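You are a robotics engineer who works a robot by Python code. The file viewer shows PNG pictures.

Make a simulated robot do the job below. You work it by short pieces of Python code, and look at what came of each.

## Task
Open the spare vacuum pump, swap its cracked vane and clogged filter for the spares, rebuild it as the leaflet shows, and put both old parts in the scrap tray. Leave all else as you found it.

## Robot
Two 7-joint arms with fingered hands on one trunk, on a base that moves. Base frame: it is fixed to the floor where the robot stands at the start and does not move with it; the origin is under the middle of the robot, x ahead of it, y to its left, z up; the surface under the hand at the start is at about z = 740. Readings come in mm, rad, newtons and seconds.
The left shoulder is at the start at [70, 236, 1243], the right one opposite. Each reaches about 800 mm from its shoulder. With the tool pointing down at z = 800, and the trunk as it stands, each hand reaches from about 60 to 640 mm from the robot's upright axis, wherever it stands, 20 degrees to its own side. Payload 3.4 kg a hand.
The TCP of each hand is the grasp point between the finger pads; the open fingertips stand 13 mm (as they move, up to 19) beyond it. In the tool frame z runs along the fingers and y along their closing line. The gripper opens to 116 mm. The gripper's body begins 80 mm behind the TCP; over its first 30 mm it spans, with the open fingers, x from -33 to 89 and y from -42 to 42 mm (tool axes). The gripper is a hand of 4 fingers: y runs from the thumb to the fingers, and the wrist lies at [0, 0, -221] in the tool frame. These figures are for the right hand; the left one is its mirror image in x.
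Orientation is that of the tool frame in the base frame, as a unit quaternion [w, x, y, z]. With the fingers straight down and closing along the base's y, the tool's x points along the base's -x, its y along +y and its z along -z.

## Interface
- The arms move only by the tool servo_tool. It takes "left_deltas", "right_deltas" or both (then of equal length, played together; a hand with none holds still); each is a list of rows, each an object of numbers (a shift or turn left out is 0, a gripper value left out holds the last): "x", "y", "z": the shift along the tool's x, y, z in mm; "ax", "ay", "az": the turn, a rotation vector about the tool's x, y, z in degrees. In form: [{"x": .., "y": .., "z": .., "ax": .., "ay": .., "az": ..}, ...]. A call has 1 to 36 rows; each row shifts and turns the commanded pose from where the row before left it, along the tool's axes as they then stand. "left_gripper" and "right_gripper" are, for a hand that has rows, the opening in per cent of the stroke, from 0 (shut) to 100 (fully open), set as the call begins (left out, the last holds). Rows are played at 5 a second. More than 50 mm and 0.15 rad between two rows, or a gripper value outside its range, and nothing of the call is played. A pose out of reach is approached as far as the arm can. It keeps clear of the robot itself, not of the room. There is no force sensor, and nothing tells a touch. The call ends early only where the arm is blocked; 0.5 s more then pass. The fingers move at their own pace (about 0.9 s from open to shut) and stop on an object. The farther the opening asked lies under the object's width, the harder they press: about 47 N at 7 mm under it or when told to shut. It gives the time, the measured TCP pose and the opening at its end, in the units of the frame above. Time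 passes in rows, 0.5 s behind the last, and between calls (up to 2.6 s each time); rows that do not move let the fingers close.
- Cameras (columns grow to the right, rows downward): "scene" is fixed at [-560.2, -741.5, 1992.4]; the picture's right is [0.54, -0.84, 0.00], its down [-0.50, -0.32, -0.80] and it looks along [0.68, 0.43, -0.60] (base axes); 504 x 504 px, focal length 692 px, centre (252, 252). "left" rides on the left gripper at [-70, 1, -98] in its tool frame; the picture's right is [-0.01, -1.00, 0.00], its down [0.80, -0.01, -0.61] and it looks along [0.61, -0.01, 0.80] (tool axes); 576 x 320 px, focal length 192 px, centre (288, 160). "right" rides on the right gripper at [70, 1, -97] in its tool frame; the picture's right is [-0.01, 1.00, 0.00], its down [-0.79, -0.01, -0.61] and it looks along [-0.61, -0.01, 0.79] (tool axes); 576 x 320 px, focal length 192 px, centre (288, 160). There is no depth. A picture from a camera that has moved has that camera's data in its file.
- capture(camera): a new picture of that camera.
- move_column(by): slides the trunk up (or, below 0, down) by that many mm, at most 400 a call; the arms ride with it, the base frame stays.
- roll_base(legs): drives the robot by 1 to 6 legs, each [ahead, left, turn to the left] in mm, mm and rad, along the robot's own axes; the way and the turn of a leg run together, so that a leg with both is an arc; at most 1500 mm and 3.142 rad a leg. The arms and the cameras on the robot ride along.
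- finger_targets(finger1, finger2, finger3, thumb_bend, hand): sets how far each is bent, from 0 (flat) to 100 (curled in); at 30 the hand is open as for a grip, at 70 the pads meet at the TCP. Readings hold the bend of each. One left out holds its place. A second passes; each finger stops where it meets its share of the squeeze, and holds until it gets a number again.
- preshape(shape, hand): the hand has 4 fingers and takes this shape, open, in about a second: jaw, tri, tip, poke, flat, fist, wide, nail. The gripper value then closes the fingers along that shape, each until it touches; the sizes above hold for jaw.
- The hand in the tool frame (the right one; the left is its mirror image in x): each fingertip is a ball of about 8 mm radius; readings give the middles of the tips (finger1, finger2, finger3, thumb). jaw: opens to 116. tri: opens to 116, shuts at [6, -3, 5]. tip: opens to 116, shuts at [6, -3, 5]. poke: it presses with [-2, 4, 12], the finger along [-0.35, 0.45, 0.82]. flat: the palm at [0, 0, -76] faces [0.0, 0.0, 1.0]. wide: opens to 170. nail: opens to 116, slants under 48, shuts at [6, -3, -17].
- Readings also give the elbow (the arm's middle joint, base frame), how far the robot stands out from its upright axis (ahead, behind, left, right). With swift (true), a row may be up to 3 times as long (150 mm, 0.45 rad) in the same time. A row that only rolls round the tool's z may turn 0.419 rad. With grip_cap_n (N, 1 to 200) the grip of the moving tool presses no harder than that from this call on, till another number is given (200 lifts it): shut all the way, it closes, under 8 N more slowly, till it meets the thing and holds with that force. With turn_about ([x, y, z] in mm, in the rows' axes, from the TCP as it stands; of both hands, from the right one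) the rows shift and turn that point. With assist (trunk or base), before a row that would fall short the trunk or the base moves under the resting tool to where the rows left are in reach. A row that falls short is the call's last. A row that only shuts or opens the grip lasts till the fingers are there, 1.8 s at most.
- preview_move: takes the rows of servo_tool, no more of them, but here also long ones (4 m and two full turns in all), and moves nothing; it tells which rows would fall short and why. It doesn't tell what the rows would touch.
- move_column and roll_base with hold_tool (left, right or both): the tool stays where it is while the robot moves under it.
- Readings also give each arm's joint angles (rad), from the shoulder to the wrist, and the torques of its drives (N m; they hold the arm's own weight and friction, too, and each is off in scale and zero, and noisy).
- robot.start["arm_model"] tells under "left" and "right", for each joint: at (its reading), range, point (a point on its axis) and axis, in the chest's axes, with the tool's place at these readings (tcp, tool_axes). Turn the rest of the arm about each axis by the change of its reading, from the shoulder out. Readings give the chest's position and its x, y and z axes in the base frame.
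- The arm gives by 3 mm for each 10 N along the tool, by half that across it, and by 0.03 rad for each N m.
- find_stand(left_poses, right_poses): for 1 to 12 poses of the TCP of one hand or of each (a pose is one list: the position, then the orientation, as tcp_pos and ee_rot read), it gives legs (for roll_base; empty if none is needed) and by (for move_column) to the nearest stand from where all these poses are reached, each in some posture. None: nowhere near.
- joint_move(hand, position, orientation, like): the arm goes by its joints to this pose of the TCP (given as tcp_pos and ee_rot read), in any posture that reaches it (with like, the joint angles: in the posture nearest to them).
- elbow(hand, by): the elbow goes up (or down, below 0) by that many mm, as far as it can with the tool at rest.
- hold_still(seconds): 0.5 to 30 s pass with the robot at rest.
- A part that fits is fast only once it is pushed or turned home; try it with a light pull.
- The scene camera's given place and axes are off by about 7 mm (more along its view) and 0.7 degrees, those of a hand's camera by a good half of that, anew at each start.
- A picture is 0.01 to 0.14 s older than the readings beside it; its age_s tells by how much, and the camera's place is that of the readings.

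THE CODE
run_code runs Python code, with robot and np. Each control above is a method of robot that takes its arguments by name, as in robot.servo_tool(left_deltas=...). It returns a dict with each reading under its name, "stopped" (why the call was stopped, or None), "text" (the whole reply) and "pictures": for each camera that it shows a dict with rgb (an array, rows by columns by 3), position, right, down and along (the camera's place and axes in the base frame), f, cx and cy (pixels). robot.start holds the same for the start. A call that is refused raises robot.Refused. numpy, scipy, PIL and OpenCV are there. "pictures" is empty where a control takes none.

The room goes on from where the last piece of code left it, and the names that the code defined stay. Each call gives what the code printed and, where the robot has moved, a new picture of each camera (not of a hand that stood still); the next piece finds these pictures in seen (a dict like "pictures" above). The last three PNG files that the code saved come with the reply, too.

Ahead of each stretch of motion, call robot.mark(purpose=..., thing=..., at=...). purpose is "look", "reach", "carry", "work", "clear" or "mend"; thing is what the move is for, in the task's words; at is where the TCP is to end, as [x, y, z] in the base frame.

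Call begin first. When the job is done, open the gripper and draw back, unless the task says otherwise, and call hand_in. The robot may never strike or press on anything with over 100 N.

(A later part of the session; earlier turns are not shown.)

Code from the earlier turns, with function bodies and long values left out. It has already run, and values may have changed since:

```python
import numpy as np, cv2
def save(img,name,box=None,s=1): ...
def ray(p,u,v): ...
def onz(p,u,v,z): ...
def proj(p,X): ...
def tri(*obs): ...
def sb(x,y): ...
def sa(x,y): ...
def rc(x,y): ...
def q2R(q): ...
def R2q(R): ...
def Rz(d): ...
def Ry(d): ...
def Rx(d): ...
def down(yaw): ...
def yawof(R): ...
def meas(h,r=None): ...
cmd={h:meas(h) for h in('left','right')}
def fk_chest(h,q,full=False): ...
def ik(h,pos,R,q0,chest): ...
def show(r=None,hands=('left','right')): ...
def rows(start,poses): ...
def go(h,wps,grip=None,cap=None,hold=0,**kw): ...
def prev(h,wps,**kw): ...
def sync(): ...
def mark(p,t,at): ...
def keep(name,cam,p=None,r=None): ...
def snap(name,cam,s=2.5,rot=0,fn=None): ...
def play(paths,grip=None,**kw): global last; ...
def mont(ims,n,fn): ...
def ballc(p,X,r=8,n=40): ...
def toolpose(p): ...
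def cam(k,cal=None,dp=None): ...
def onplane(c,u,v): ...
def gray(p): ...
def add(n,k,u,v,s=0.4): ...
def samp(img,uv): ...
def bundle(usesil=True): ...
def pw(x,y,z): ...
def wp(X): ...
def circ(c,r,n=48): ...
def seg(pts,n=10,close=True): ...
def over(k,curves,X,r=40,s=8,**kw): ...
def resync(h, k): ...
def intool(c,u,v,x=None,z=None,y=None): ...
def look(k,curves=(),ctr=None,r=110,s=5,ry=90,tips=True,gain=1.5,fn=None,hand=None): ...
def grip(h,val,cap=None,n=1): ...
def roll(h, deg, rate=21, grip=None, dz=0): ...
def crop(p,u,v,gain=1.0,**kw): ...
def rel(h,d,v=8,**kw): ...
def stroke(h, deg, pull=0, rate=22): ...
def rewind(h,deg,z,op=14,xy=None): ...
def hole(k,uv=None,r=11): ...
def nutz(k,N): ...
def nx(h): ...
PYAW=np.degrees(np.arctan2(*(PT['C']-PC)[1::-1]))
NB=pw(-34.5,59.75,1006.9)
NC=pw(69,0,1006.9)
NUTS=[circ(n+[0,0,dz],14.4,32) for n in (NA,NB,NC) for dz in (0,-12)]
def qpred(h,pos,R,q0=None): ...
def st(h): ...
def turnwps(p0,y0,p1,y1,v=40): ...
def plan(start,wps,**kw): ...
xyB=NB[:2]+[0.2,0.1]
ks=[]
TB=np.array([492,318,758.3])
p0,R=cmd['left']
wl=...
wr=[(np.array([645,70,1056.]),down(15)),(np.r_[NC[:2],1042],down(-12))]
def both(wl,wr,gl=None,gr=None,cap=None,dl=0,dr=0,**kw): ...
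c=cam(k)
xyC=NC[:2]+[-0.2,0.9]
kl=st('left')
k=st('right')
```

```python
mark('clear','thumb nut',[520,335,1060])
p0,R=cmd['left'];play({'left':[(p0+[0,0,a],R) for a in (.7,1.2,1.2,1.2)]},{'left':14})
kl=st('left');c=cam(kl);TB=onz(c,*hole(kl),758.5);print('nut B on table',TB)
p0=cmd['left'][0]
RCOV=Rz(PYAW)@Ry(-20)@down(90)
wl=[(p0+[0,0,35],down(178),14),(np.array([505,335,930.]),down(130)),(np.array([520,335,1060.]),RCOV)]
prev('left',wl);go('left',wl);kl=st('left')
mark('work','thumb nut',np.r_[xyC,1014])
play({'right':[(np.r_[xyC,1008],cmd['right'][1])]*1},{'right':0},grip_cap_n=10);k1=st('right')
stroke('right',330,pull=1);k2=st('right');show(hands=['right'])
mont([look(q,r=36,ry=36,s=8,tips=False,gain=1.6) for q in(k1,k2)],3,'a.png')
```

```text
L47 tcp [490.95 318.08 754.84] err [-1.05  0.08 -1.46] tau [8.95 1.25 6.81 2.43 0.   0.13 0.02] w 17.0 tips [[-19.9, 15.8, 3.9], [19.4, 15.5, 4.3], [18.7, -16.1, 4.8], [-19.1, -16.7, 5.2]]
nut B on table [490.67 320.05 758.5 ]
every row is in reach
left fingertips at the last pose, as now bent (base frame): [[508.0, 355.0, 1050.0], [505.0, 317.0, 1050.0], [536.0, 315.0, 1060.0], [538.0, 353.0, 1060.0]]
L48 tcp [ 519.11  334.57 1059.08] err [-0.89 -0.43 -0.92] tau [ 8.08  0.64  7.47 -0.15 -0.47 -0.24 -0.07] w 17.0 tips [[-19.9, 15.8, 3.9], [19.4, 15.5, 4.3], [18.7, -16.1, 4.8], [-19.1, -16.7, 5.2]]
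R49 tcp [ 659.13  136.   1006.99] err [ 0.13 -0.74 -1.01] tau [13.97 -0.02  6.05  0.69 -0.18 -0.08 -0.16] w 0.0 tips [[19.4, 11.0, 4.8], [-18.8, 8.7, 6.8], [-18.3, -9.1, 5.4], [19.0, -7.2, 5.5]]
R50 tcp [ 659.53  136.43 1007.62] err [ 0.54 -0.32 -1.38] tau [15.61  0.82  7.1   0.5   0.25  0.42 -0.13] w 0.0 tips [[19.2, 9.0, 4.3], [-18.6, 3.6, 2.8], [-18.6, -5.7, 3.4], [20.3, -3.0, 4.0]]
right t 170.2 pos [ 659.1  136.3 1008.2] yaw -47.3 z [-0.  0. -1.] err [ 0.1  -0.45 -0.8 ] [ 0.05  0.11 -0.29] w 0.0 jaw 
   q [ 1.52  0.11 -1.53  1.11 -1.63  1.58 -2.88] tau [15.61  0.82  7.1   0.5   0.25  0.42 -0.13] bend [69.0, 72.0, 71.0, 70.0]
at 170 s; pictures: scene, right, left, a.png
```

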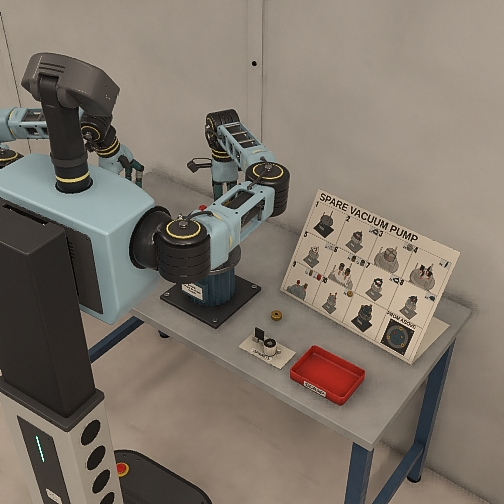

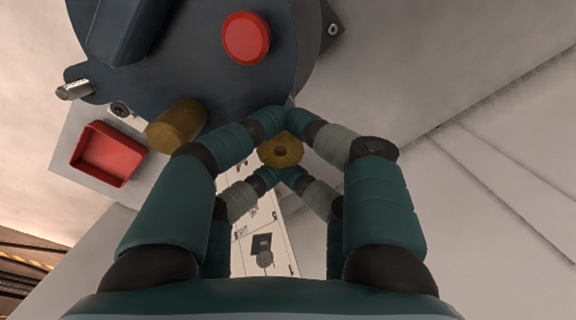

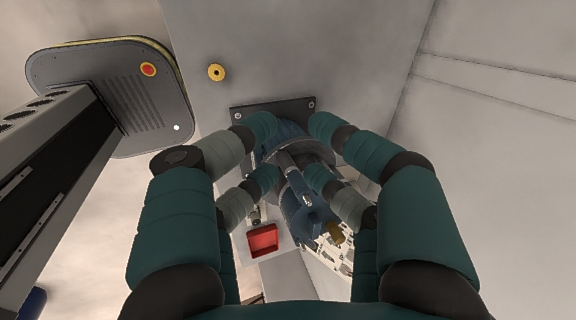

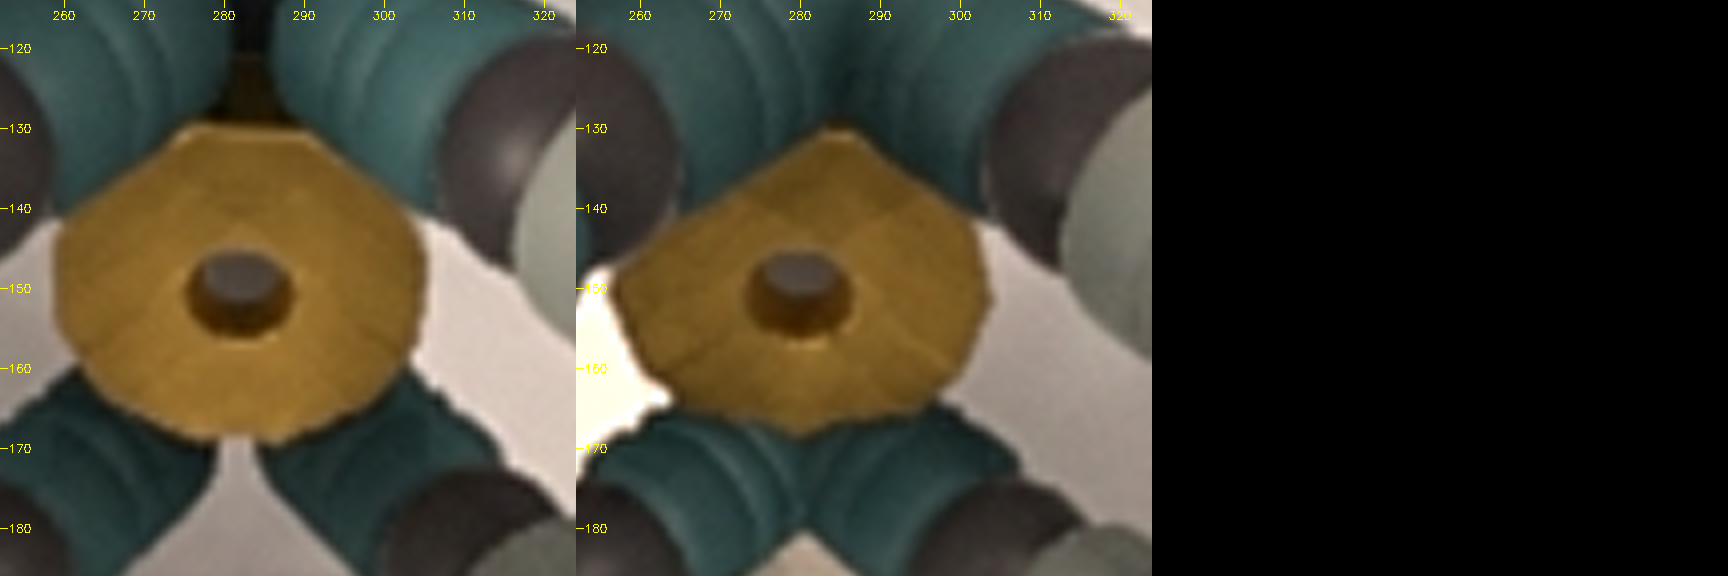

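```python
ks=[]
for i in range(1,4):
    rewind('right',-330,1007.6+0.92*i,xy=xyC);grip('right',0,cap=7);stroke('right',330,pull=.8);ks.append(st('right'))
rewind('right',-180,1007.6+0.92*4,xy=xyC);grip('right',0,cap=7);stroke('right',170,pull=3.2);ks.append(st('right'));show(hands=['right'])
mont([look(q,r=36,ry=36,s=6,tips=False,gain=1.6) for q in ks],4,'a.png')
```

```text
R51 tcp [ 659.68  136.71 1009.27] err [ 0.69 -0.04 -0.05] tau [15.26  1.66  5.9  -0.9  -0.51  0.57 -0.21] w 3.0 tips [[19.3, 8.0, 3.6], [-19.5, 8.1, 3.3], [-19.2, -8.3, 4.5], [19.7, -4.8, 3.1]]
R52 tcp [ 659.77  136.9  1009.84] err [ 0.77  0.15 -0.4 ] tau [15.03  1.46  6.03 -1.05 -0.47  0.47 -0.22] w 2.4 tips [[18.8, 7.1, 4.1], [-19.4, 9.4, 4.1], [-19.1, -7.5, 4.3], [19.3, -6.4, 2.5]]
R53 tcp [ 658.87  135.49 1009.58] err [-0.13 -1.26 -1.58] tau [15.58  0.4   7.68  0.48  0.14 -0.1  -0.2 ] w 3.8 tips [[18.2, 10.3, 3.4], [-19.1, 6.8, 2.7], [-19.2, -6.2, 4.1], [19.0, -8.0, 3.5]]
R54 tcp [ 659.76  136.56 1014.34] err [ 0.76 -0.19 -0.14] tau [15.03  2.03  6.18 -0.54 -0.42  0.42 -0.2 ] w 0.8 tips [[18.8, 6.2, 4.3], [-19.5, 8.1, 4.9], [-19.0, -9.7, 4.0], [18.5, -6.2, 4.6]]
right t 208.2 pos [ 659.9  137.  1013.9] yaw -57.0 z [ 0.  0. -1.] err [ 0.9   0.25 -0.58] [ 0.05 -0.16  0.03] w 0.8 jaw 
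   q [ 1.53  0.11 -1.52  1.11 -1.63  1.59 -2.71] tau [15.03  2.03  6.18 -0.54 -0.42  0.42 -0.2 ] bend [71.0, 70.0, 69.0, 72.0]
at 208 s; pictures: scene, right, a.png
```

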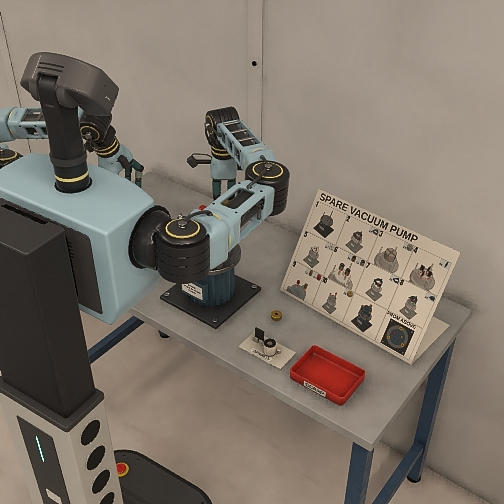

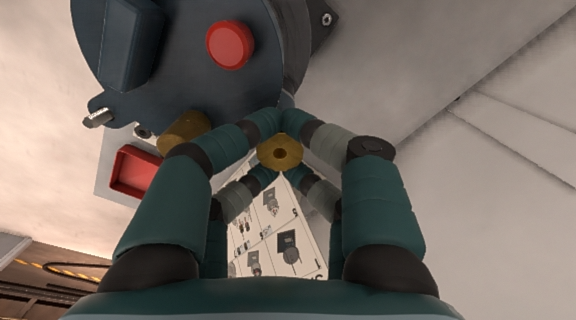

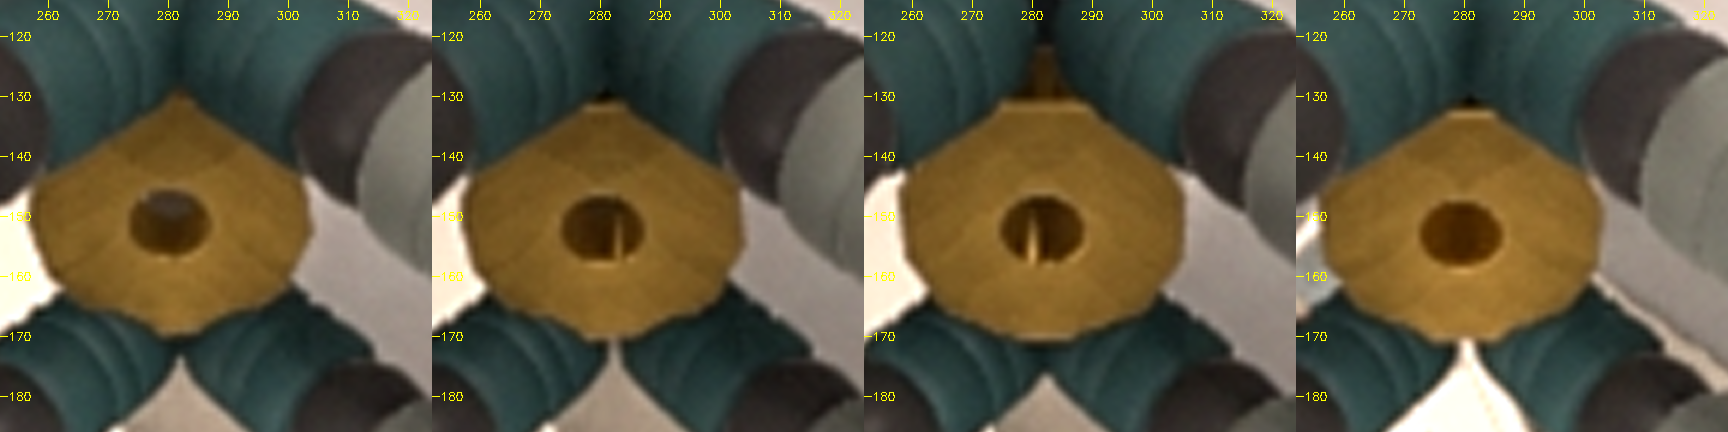

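```python
ims=[crop(cam(k),375,185,r=100,ry=100,s=4,gain=1.5) for k in('R32','R33','R6','R5')]
mont(ims,2,'a.png')
```

```text
at 208 s; pictures: a.png
```

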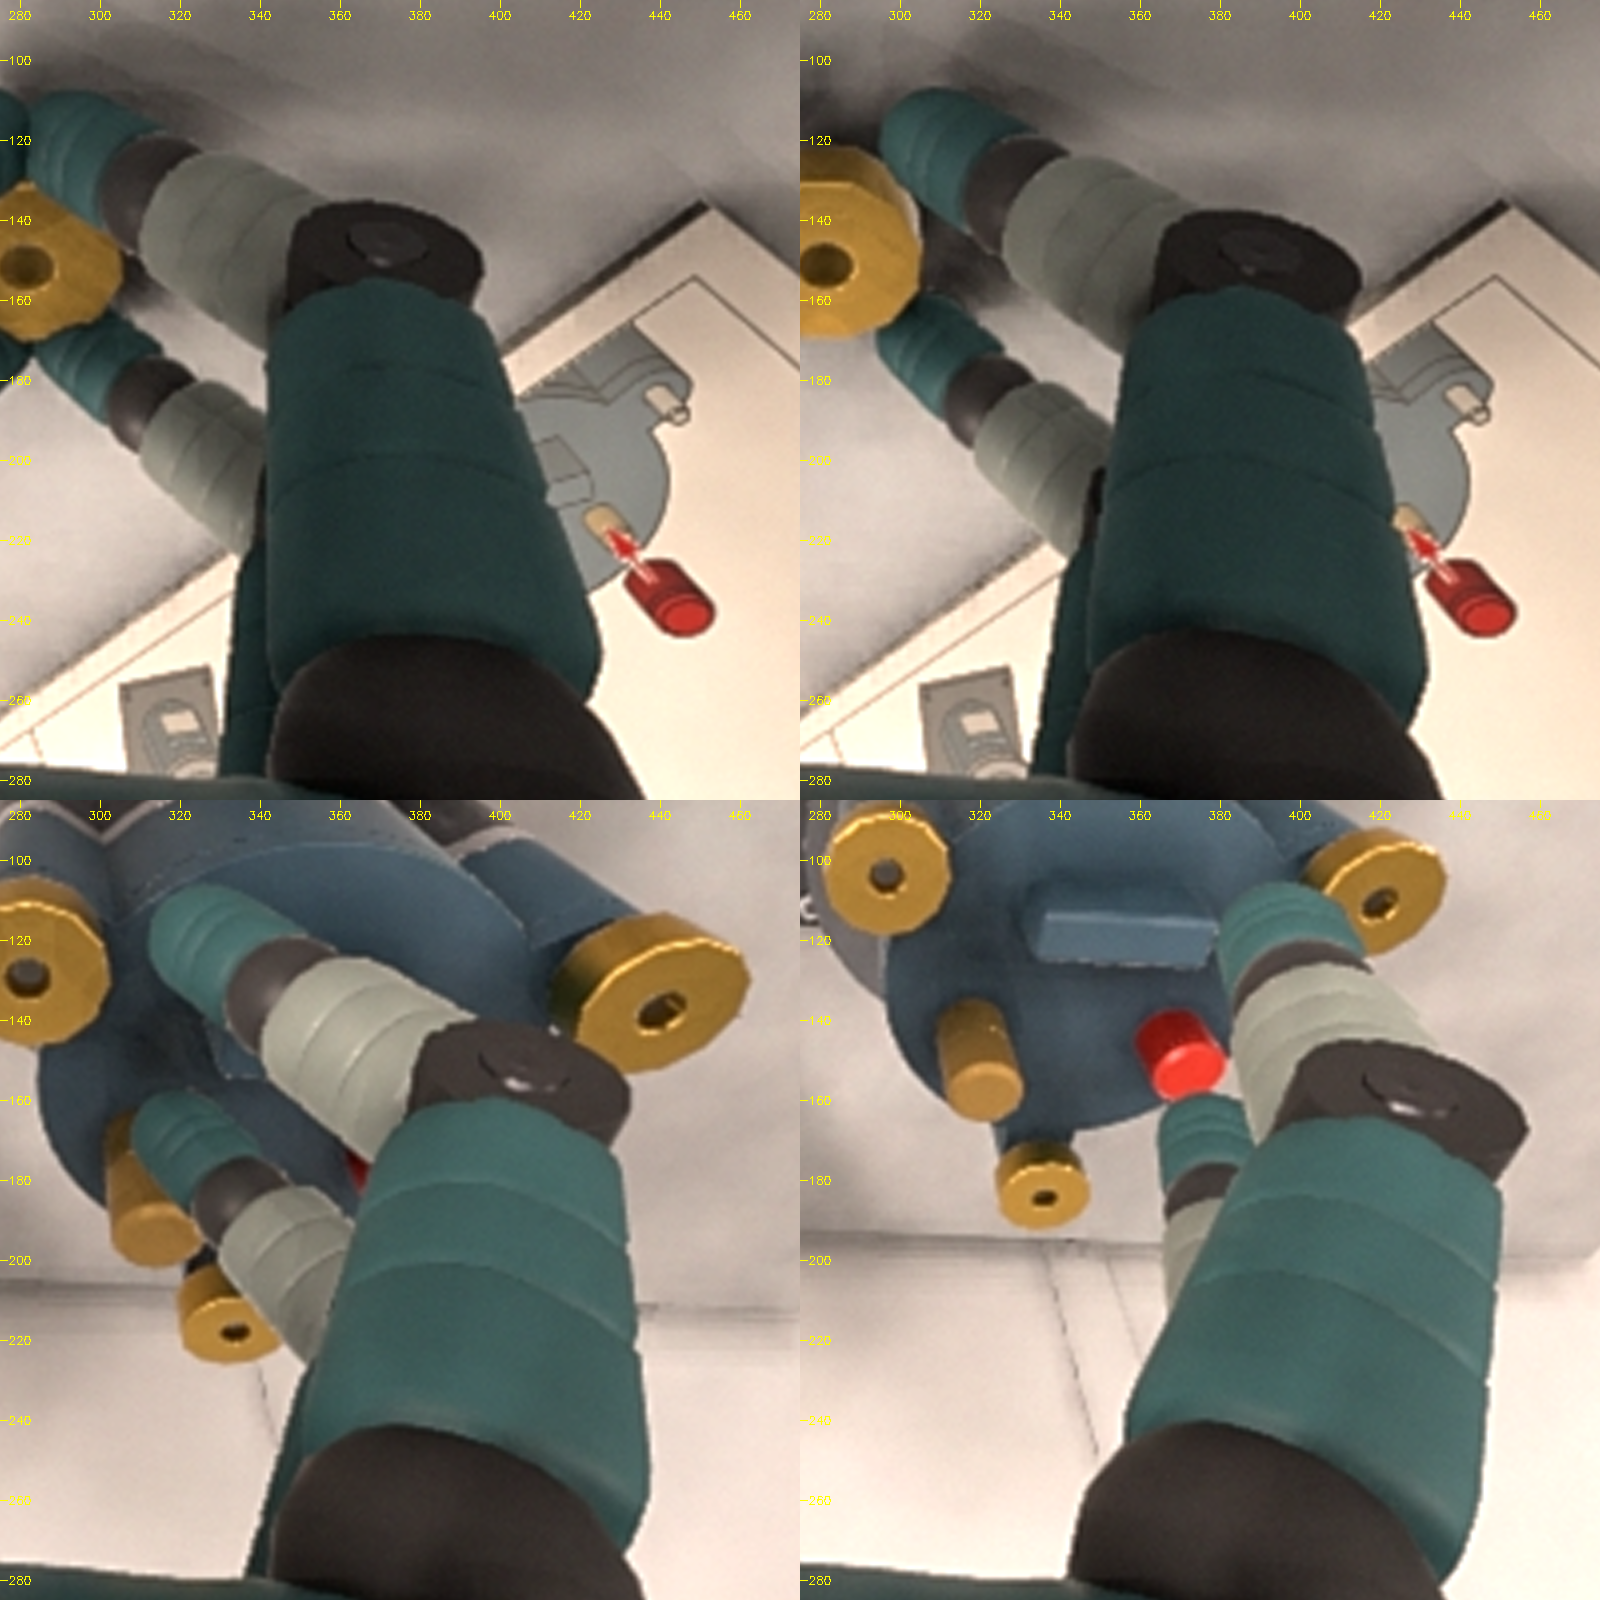

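```python
FD={}
for k,tip,dip,pip in (('R32',(295.5,120.5),(316,135),(372,145)),('R33',(309,120),(332,135),(390,147)),('R6',(327,119.5),(348,135),(406,151)),('R5',(395,120),(401,136),(427,156))):
    c=cam(k);a=intool(c,*tip,x=19);b=intool(c,*dip,x=19);d=intool(c,*pip,x=29);print(k,a,b,d);FD[a[1]]=np.array([a[1:],b[1:],d[1:]])
fy=sorted(FD);FA=np.array([FD[y] for y in fy])
def fingers(pos,R,yt,zt=4.5):
    # spheres (centre,radius) along the four fingers
    J=np.array([[np.interp(yt,fy,FA[:,j,i]) for i in range(2)] for j in range(3)]);J[0]=[yt,zt];J=np.vstack([J,[30,-82]]);rad=[7.8,8.5,10.5,12]
    out=[]
    for sx in(-19,19):
        for sy in(-1,1):
            for j in range(3):
                for t in np.linspace(0,1,7,endpoint=False):
                    y,z=J[j]*(1-t)+J[j+1]*t;out.append(np.r_[pos+R@[sx,sy*y,z],rad[j]*(1-t)+rad[j+1]*t])
    return np.array(out)
def dcyl(S,c,r,z0,z1):
    dr=np.hypot(S[:,0]-c[0],S[:,1]-c[1])-r;dz=np.maximum(z0-S[:,2],S[:,2]-z1)
    return (np.where((dr<0)&(dz<0),np.maximum(dr,dz),np.hypot(np.maximum(dr,0),np.maximum(dz,0)))-S[:,3]).min()
HC=pw(-22,0,1001.5)
for tilt in(0,10,15,20):
    R=Rz(PYAW)@Ry(-tilt)@down(90);pos=HC-R@[0,0,4.5]
    for yt in(13.5,19):
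        S=fingers(pos,R,yt);print(tilt,yt,'sil %.1f red %.1f cover %.1f'%(dcyl(S,pw(16.4,-30,0),9,989,1021.3),dcyl(S,pw(16.4,30,0),10,989,1007),dcyl(S,pw(0,0,0),56,980,989)))
hb=[seg([pw(-28,-20,z),pw(-28,20,z),pw(-16,20,z),pw(-16,-20,z)],20) for z in(989,1011)]
mont([look(k,hb,ctr=pw(-22,0,1000),r=r,ry=r,s=s,tips=False) for k,r,s in(('L34',55,6),('R54',55,6),('R14',55,6),('R5',33,10))],2,'a.png')
```

```text
R32 [19.    8.72  4.14] [ 19.    18.52 -12.37] [ 29.    35.57 -37.07]
R33 [19.   16.49  4.59] [ 19.    26.55 -12.53] [ 29.   41.6 -38.5]
R6 [19.   26.88  4.98] [ 19.    34.55 -12.7 ] [ 29.    46.13 -41.11]
R5 [19.   65.15  3.39] [ 19.    60.36 -14.2 ] [ 29.    51.76 -44.16]
0 13.5 sil -1.5 red 4.5 cover 4.7
0 19 sil -4.1 red 0.7 cover 4.7
10 13.5 sil 3.2 red 7.4 cover 2.4
10 19 sil -0.0 red 3.4 cover 1.4
15 13.5 sil 5.7 red 8.6 cover 1.2
15 19 sil 2.1 red 4.6 cover -0.2
20 13.5 sil 7.8 red 9.7 cover 0.1
20 19 sil 4.0 red 5.5 cover -1.8
at 208 s; pictures: a.png
```

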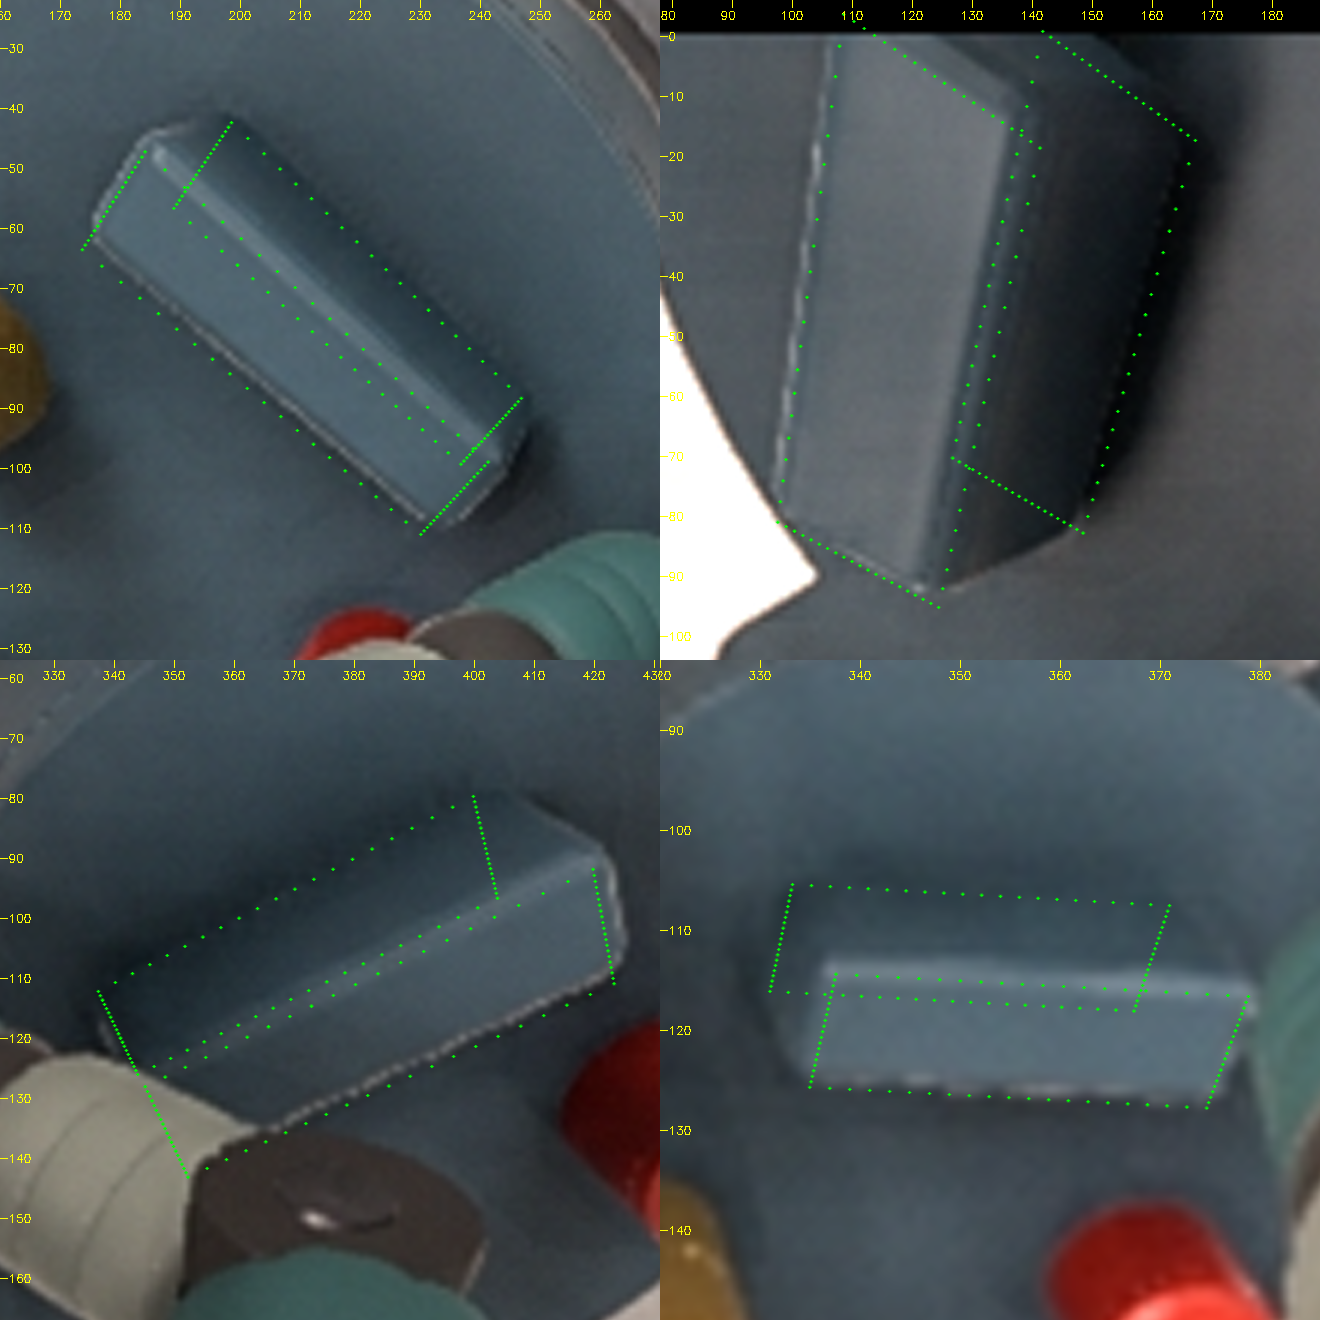

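```python
print(tri((cam('L34'),176,60.5),(cam('R5'),333.5,124.5)))
for z in (1009,1010):
    print(z,[wp(onz(cam(k),u,v,z))[:2] for k,u,v in(('L34',176,60.7),('L34',233,109.7),('L34',245,100),('R54',97.5,79),('R54',124,92.5),('R14',425,108.5),('R14',422,88.5))])
for lean,zc in((0,1004),(6,1003),(9,1002.5),(12,1002)):
    R=Rz(PYAW)@Rx(-lean)@down(90);pos=pw(-22.5,0.5,zc)-R@[0,0,4.5]
    for yt in(13.5,17.5):
        S=fingers(pos,R,yt);print(lean,yt,R[:,2],'sil %.1f red %.1f cover %.1f'%(dcyl(S,pw(16.4,-30,0),9,989,1021.3),dcyl(S,pw(16.4,30,0),10,989,1007),dcyl(S,pw(0,0,0),56,980,989)),S[::21,2])
```

```text
(array([ 572.87,  121.27, 1007.44]), [array([-0.63,  0.75]), array([ 0.06, -0.59])])
1009 [array([-17.39, -20.25]), array([-17.17,  21.  ]), array([-28.37,  22.34]), array([-29.32, -20.48]), array([-17.36, -20.11]), array([-15.49,  21.84]), array([-27.95,  22.07])]
1010 [array([-17.89, -20.02]), array([-17.67,  20.9 ]), array([-28.78,  22.22]), array([-28.72, -19.71]), array([-16.88, -19.34]), array([-16.24,  21.42]), array([-28.57,  21.65])]
0 13.5 [ 0.  0. -1.] sil 0.3 red 5.8 cover 7.2 [1004. 1004. 1004. 1004.]
0 17.5 [ 0.  0. -1.] sil -1.9 red 2.9 cover 7.2 [1004. 1004. 1004. 1004.]
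6 13.5 [-0.01 -0.1  -0.99] sil 2.1 red 3.9 cover 4.2 [1001.01 1001.01 1004.99 1004.99]
6 17.5 [-0.01 -0.1  -0.99] sil 0.1 red 1.0 cover 4.2 [1001.01 1001.01 1004.99 1004.99]
9 13.5 [-0.01 -0.16 -0.99] sil 3.0 red 2.8 cover 2.7 [ 999.53  999.53 1005.47 1005.47]
9 17.5 [-0.01 -0.16 -0.99] sil 1.0 red -0.1 cover 2.7 [ 999.53  999.53 1005.47 1005.47]
12 13.5 [-0.01 -0.21 -0.98] sil 4.0 red 1.7 cover 1.2 [ 998.05  998.05 1005.95 1005.95]
12 17.5 [-0.01 -0.21 -0.98] sil 1.9 red -1.0 cover 1.2 [ 998.05  998.05 1005.95 1005.95]
at 208 s; pictures: none, as the robot has not moved
```

```python
RCOV=Rz(PYAW)@Rx(-7)@down(90);HC=pw(-22.8,0.7,1002.8);GCOV=HC-RCOV@[0,0,4.5];print(GCOV)
TC=np.array([600,-130,756.8]);print(qpred('right',TC,down(280)))
p0,R=cmd['right']
wr=[(p0+[0,0,30],R,6),(np.array([640,10,1048.]),down(295)),(np.array([604,-115,940.]),down(283)),(TC+[0,0,35],down(280)),(TC+[0,0,3],down(280),10),(TC+[0,0,-1.2],down(280),3)]
wl=[(np.array([555,200,1058.]),RCOV),(GCOV+[-1,2,32],RCOV)]
prev('left',wl);prev('right',wr)
mark('carry','thumb nut',TC)
both(wl,wr,gl=16,dl=11,vend=3);kl=st('left');k=st('right');show()
hb=[seg([pw(-28.8,-21.3,z),pw(-28.8,22.7,z),pw(-16.8,22.7,z),pw(-16.8,-21.3,z)],20) for z in(989,1009)]
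mont([look(kl,hb,r=90,ry=80),look(k,r=80,ry=80,tips=False)],2,'a.png')
```

```text
[ 567.72  143.65 1007.27]
(array([ 1.09,  0.77, -1.72,  1.37, -1.84,  1.04, -2.62]), np.float64(0.0))
every row is in reach
left fingertips at the last pose, as now bent (base frame): [[552.0, 165.0, 1032.0], [549.0, 127.0, 1037.0], [581.0, 125.0, 1036.0], [584.0, 163.0, 1031.0]]
every row is in reach
right fingertips at the last pose, as now bent (base frame): [[603.0, -110.0, 750.0], [610.0, -148.0, 749.0], [593.0, -151.0, 750.0], [590.0, -112.0, 750.0]]
L55 tcp [ 565.77  143.37 1037.81] err [-0.95 -2.28 -1.46] tau [12.5  -0.71  9.06  0.38  0.09 -0.12  0.01] w 18.4 tips [[-20.0, 16.3, 3.4], [19.1, 17.0, 4.4], [18.9, -16.5, 4.9], [-18.4, -17.5, 4.3]]
R56 tcp [ 600.31 -132.25  757.3 ] err [ 0.31 -2.25  1.7 ] tau [ 9.42  2.96  4.93  0.83  0.04 -0.09 -0.13] w 1.2 tips [[18.8, 6.2, 4.3], [-18.7, 7.5, 4.8], [-18.3, -9.2, 3.7], [19.0, -5.0, 3.5]]
left t 213.4 pos [ 566.5  142.9 1037.9] yaw 85.9 z [-0.01 -0.12 -0.99] err [-0.22 -2.75 -1.37] [ 0.02 -0.09 -0.04] w 18.4 jaw 
   q [ 1.44  0.41 -1.36  1.72 -1.63  1.62  1.22] tau [12.5  -0.71  9.06  0.38  0.09 -0.12  0.01] bend [64.0, 64.0, 64.0, 64.0]
right t 213.4 pos [ 600.8 -131.9  757. ] yaw -80.3 z [ 0. -0. -1.] err [ 0.8 -1.9  1.4] [-0.07 -0.09 -0.34] w 1.2 jaw 
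   q [ 1.05  0.79 -1.66  1.39 -1.89  1.07 -2.61] tau [ 9.42  2.96  4.93  0.83  0.04 -0.09 -0.13] bend [71.0, 70.0, 69.0, 72.0]
at 213 s; pictures: scene, right, left, a.png
```

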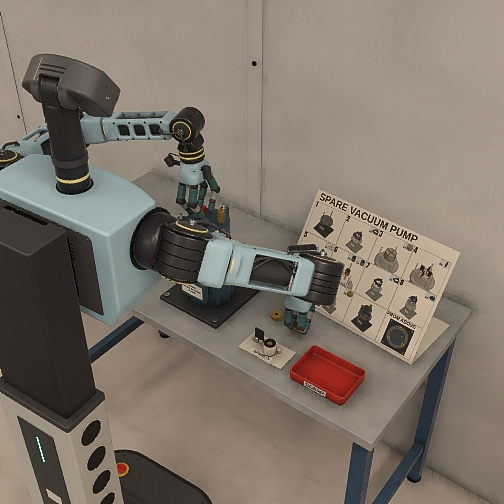

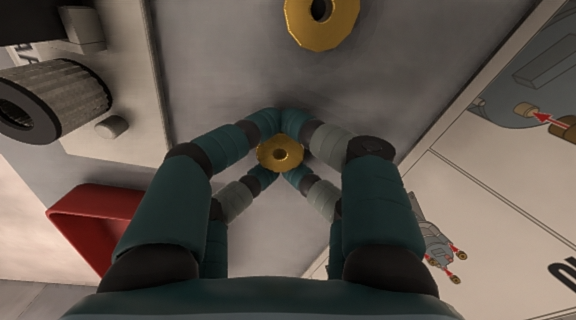

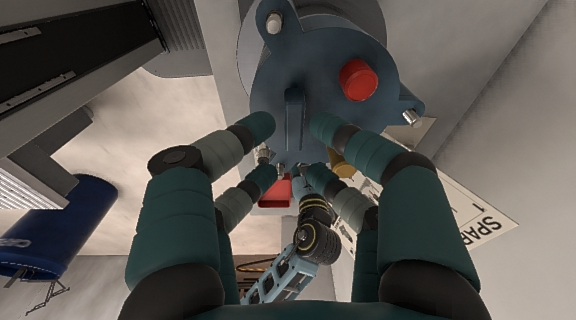

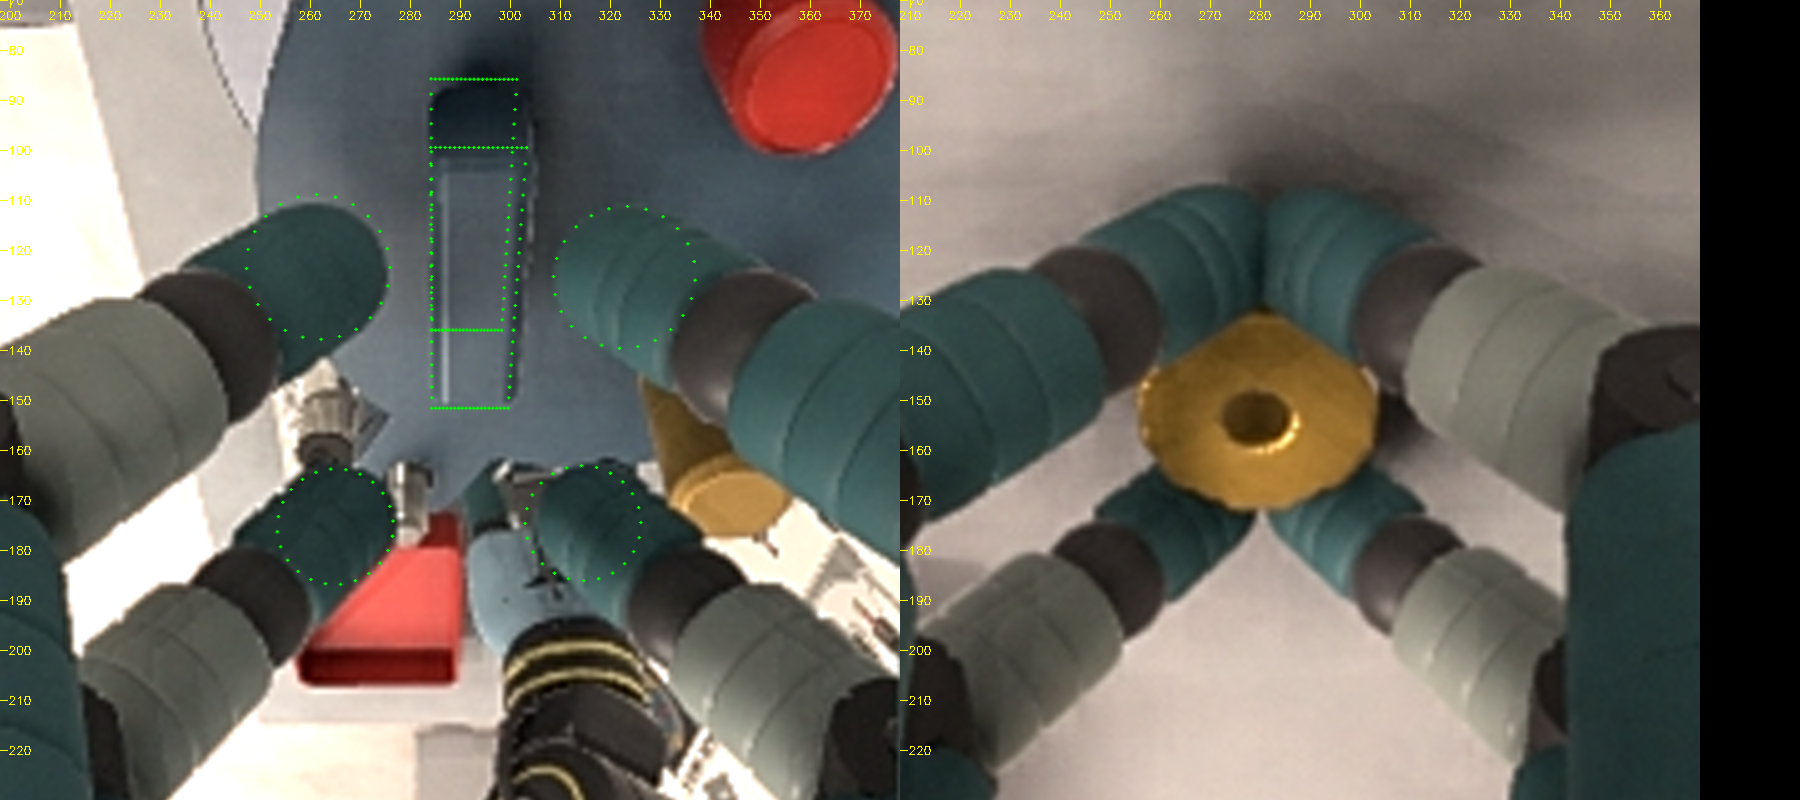

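```python
mark('clear','thumb nut',[585,-60,1010])
p0,R=cmd['right'];play({'right':[(p0+[0,0,a],R) for a in (1,1.8,1.8,1.8)]},{'right':14})
k=st('right');c=cam(k);TC=onz(c,*hole(k),758.5);print('nut C on table',TC)
p0=cmd['right'][0]
RobsR=Rx(22)@down(90);PobsR=np.array([585,-45,1010.])
go('right',[(p0+[0,0,40],down(280),14)],vend=14)
wr=turnwps(p0+[0,0,40],280,[588,-85,960],110)+[(PobsR,RobsR)]
go('right',wr,grip=70,v0=14);k=st('right');kl=st('left')
e_=cam(kl)['tcp']-cmd['left'][0]
HC=pw(-22.3,0.3,1002.8);GCOV=HC-RCOV@[0,0,4.5]
mark('reach','cover',GCOV)
go('left',[(GCOV-e_+[-1.2,0,0],RCOV)],v=8,vend=3);kl=st('left');k=st('right')
hb=[seg([pw(-28.3,-21.7,z),pw(-28.3,22.3,z),pw(-16.3,22.3,z),pw(-16.3,-21.7,z)],20) for z in(989,1009)]
mont([look(kl,hb,r=90,ry=80),look(k,hb,ctr=HC,r=50,ry=45,s=9,hand=kl)],2,'a.png')
```

```text
R57 tcp [ 599.92 -131.15  756.65] err [-0.08 -1.15 -0.75] tau [11.38  3.57  5.92  1.17 -0.05 -0.02 -0.16] w 16.3 tips [[18.8, 16.2, 4.3], [-18.6, 15.5, 4.3], [-18.6, -17.0, 4.6], [18.6, -17.0, 5.0]]
nut C on table [ 598.85 -132.22  758.5 ]
R58 tcp [ 584.39  -46.8  1009.27] err [-0.61 -1.8  -0.73] tau [ 9.79  3.04  7.61  0.66  0.21 -0.26 -0.15] w 81.8 tips [[18.7, 48.1, 5.6], [-19.5, 47.9, 5.0], [-18.7, -48.9, 4.9], [17.7, -47.5, 4.6]]
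L59 tcp [ 565.87  144.38 1038.6 ] err [-0.86 -1.28 -0.66] tau [12.84 -0.2   9.18  0.34  0.04 -0.1   0.  ] w 18.4 tips [[-20.0, 16.3, 3.4], [19.1, 17.0, 4.4], [18.9, -16.5, 4.9], [-18.4, -17.5, 4.3]]
L60 tcp [ 567.28  143.99 1007.43] err [-0.56 -0.5  -0.5 ] tau [12.19 -1.13  8.78  0.37 -0.01 -0.26  0.02] w 18.4 tips [[-20.0, 16.3, 3.4], [19.1, 17.0, 4.4], [18.9, -16.5, 4.9], [-18.4, -17.5, 4.3]]
R61 tcp [ 584.48  -46.87 1009.28] err [-0.52 -1.87 -0.72] tau [10.09  2.5   7.15  0.81  0.15 -0.22 -0.17] w 81.8 tips [[18.7, 48.1, 5.6], [-19.5, 47.9, 5.0], [-18.7, -48.9, 4.9], [17.7, -47.5, 4.6]]
at 224 s; pictures: scene, right, left, a.png
```

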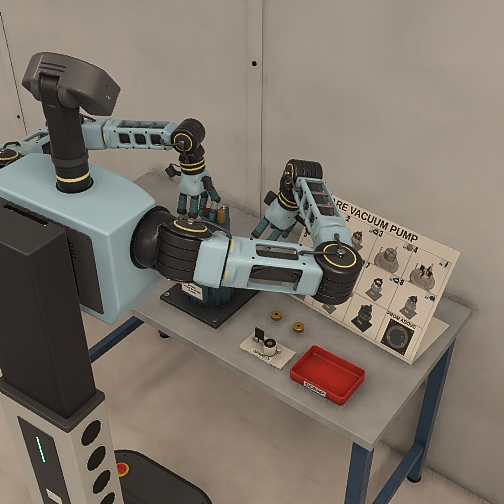

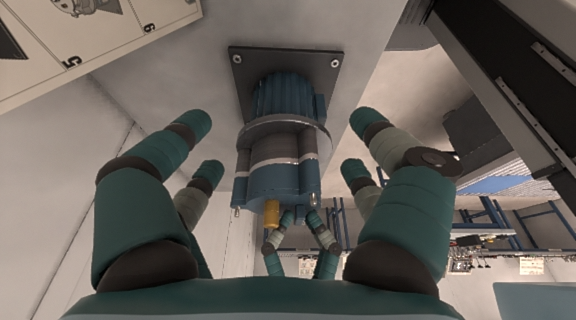

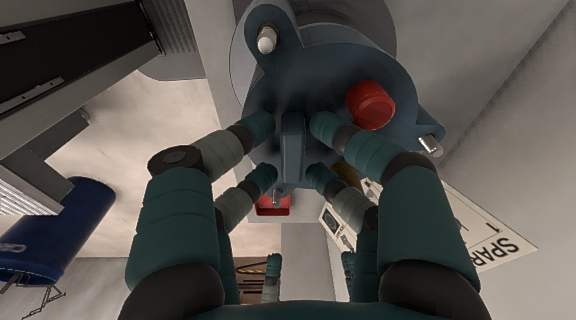

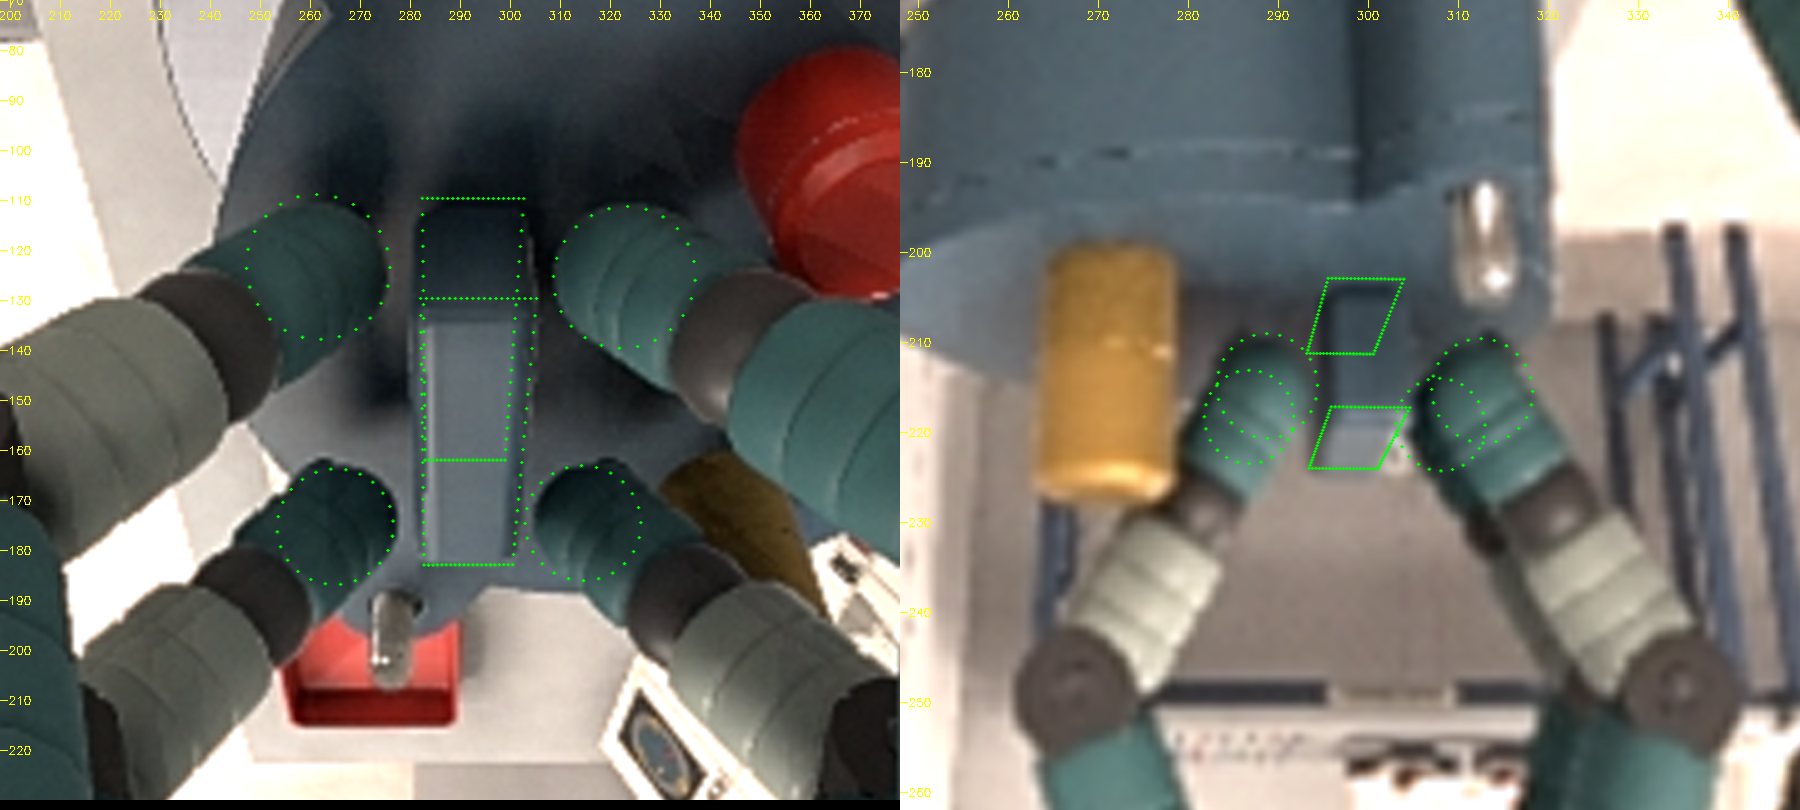

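```python
cmd_=cmd['left'];play({'left':[(cmd_[0]+[.5,0,0],cmd_[1])]})
grip('left',0,cap=35);KCOV0=st('left');KCOVr0=st('right');CMDCOV=cmd['left']
mark('carry','cover',cmd['left'][0]+[0,0,38])
rel('left',[0,0,10],v=3,vend=3);kl=st('left');k=st('right')
mont([look(KCOV0,r=160,ry=120,s=3,tips=False),look(kl,r=160,ry=120,s=3,tips=False),look(KCOVr0,ctr=pw(0,0,985),r=60,ry=45,s=8,tips=False),look(k,ctr=pw(0,0,985),r=60,ry=45,s=8,tips=False)],2,'a.png')
```

```text
L62 tcp [ 568.07  144.52 1006.11] err [-0.28  0.02 -1.82] tau [11.32 -1.07  6.3   0.09 -0.32 -0.75  0.  ] w 10.6 tips [[-19.4, 8.7, 3.3], [19.0, 9.2, 3.3], [19.3, -7.8, 3.1], [-18.8, -8.6, 1.9]]
R63 tcp [ 584.43  -46.96 1009.33] err [-0.57 -1.96 -0.67] tau [ 9.98  2.73  7.08  0.96  0.16 -0.22 -0.13] w 81.8 tips [[18.7, 48.1, 5.6], [-19.5, 47.9, 5.0], [-18.7, -48.9, 4.9], [17.7, -47.5, 4.6]]
L64 tcp [ 567.55  143.98 1016.11] err [-0.79 -0.52 -1.82] tau [14.53 -0.25 10.95  0.92  0.07 -0.19  0.01] w 10.6 tips [[-19.4, 8.7, 3.3], [19.0, 9.2, 3.3], [19.3, -7.8, 3.1], [-18.8, -8.6, 1.9]]
R65 tcp [ 584.81  -47.09 1009.15] err [-0.19 -2.09 -0.85] tau [ 9.8   2.87  7.14  1.    0.17 -0.24 -0.13] w 81.8 tips [[18.7, 48.1, 5.6], [-19.5, 47.9, 5.0], [-18.7, -48.9, 4.9], [17.7, -47.5, 4.6]]
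at 226 s; pictures: scene, left, a.png
```

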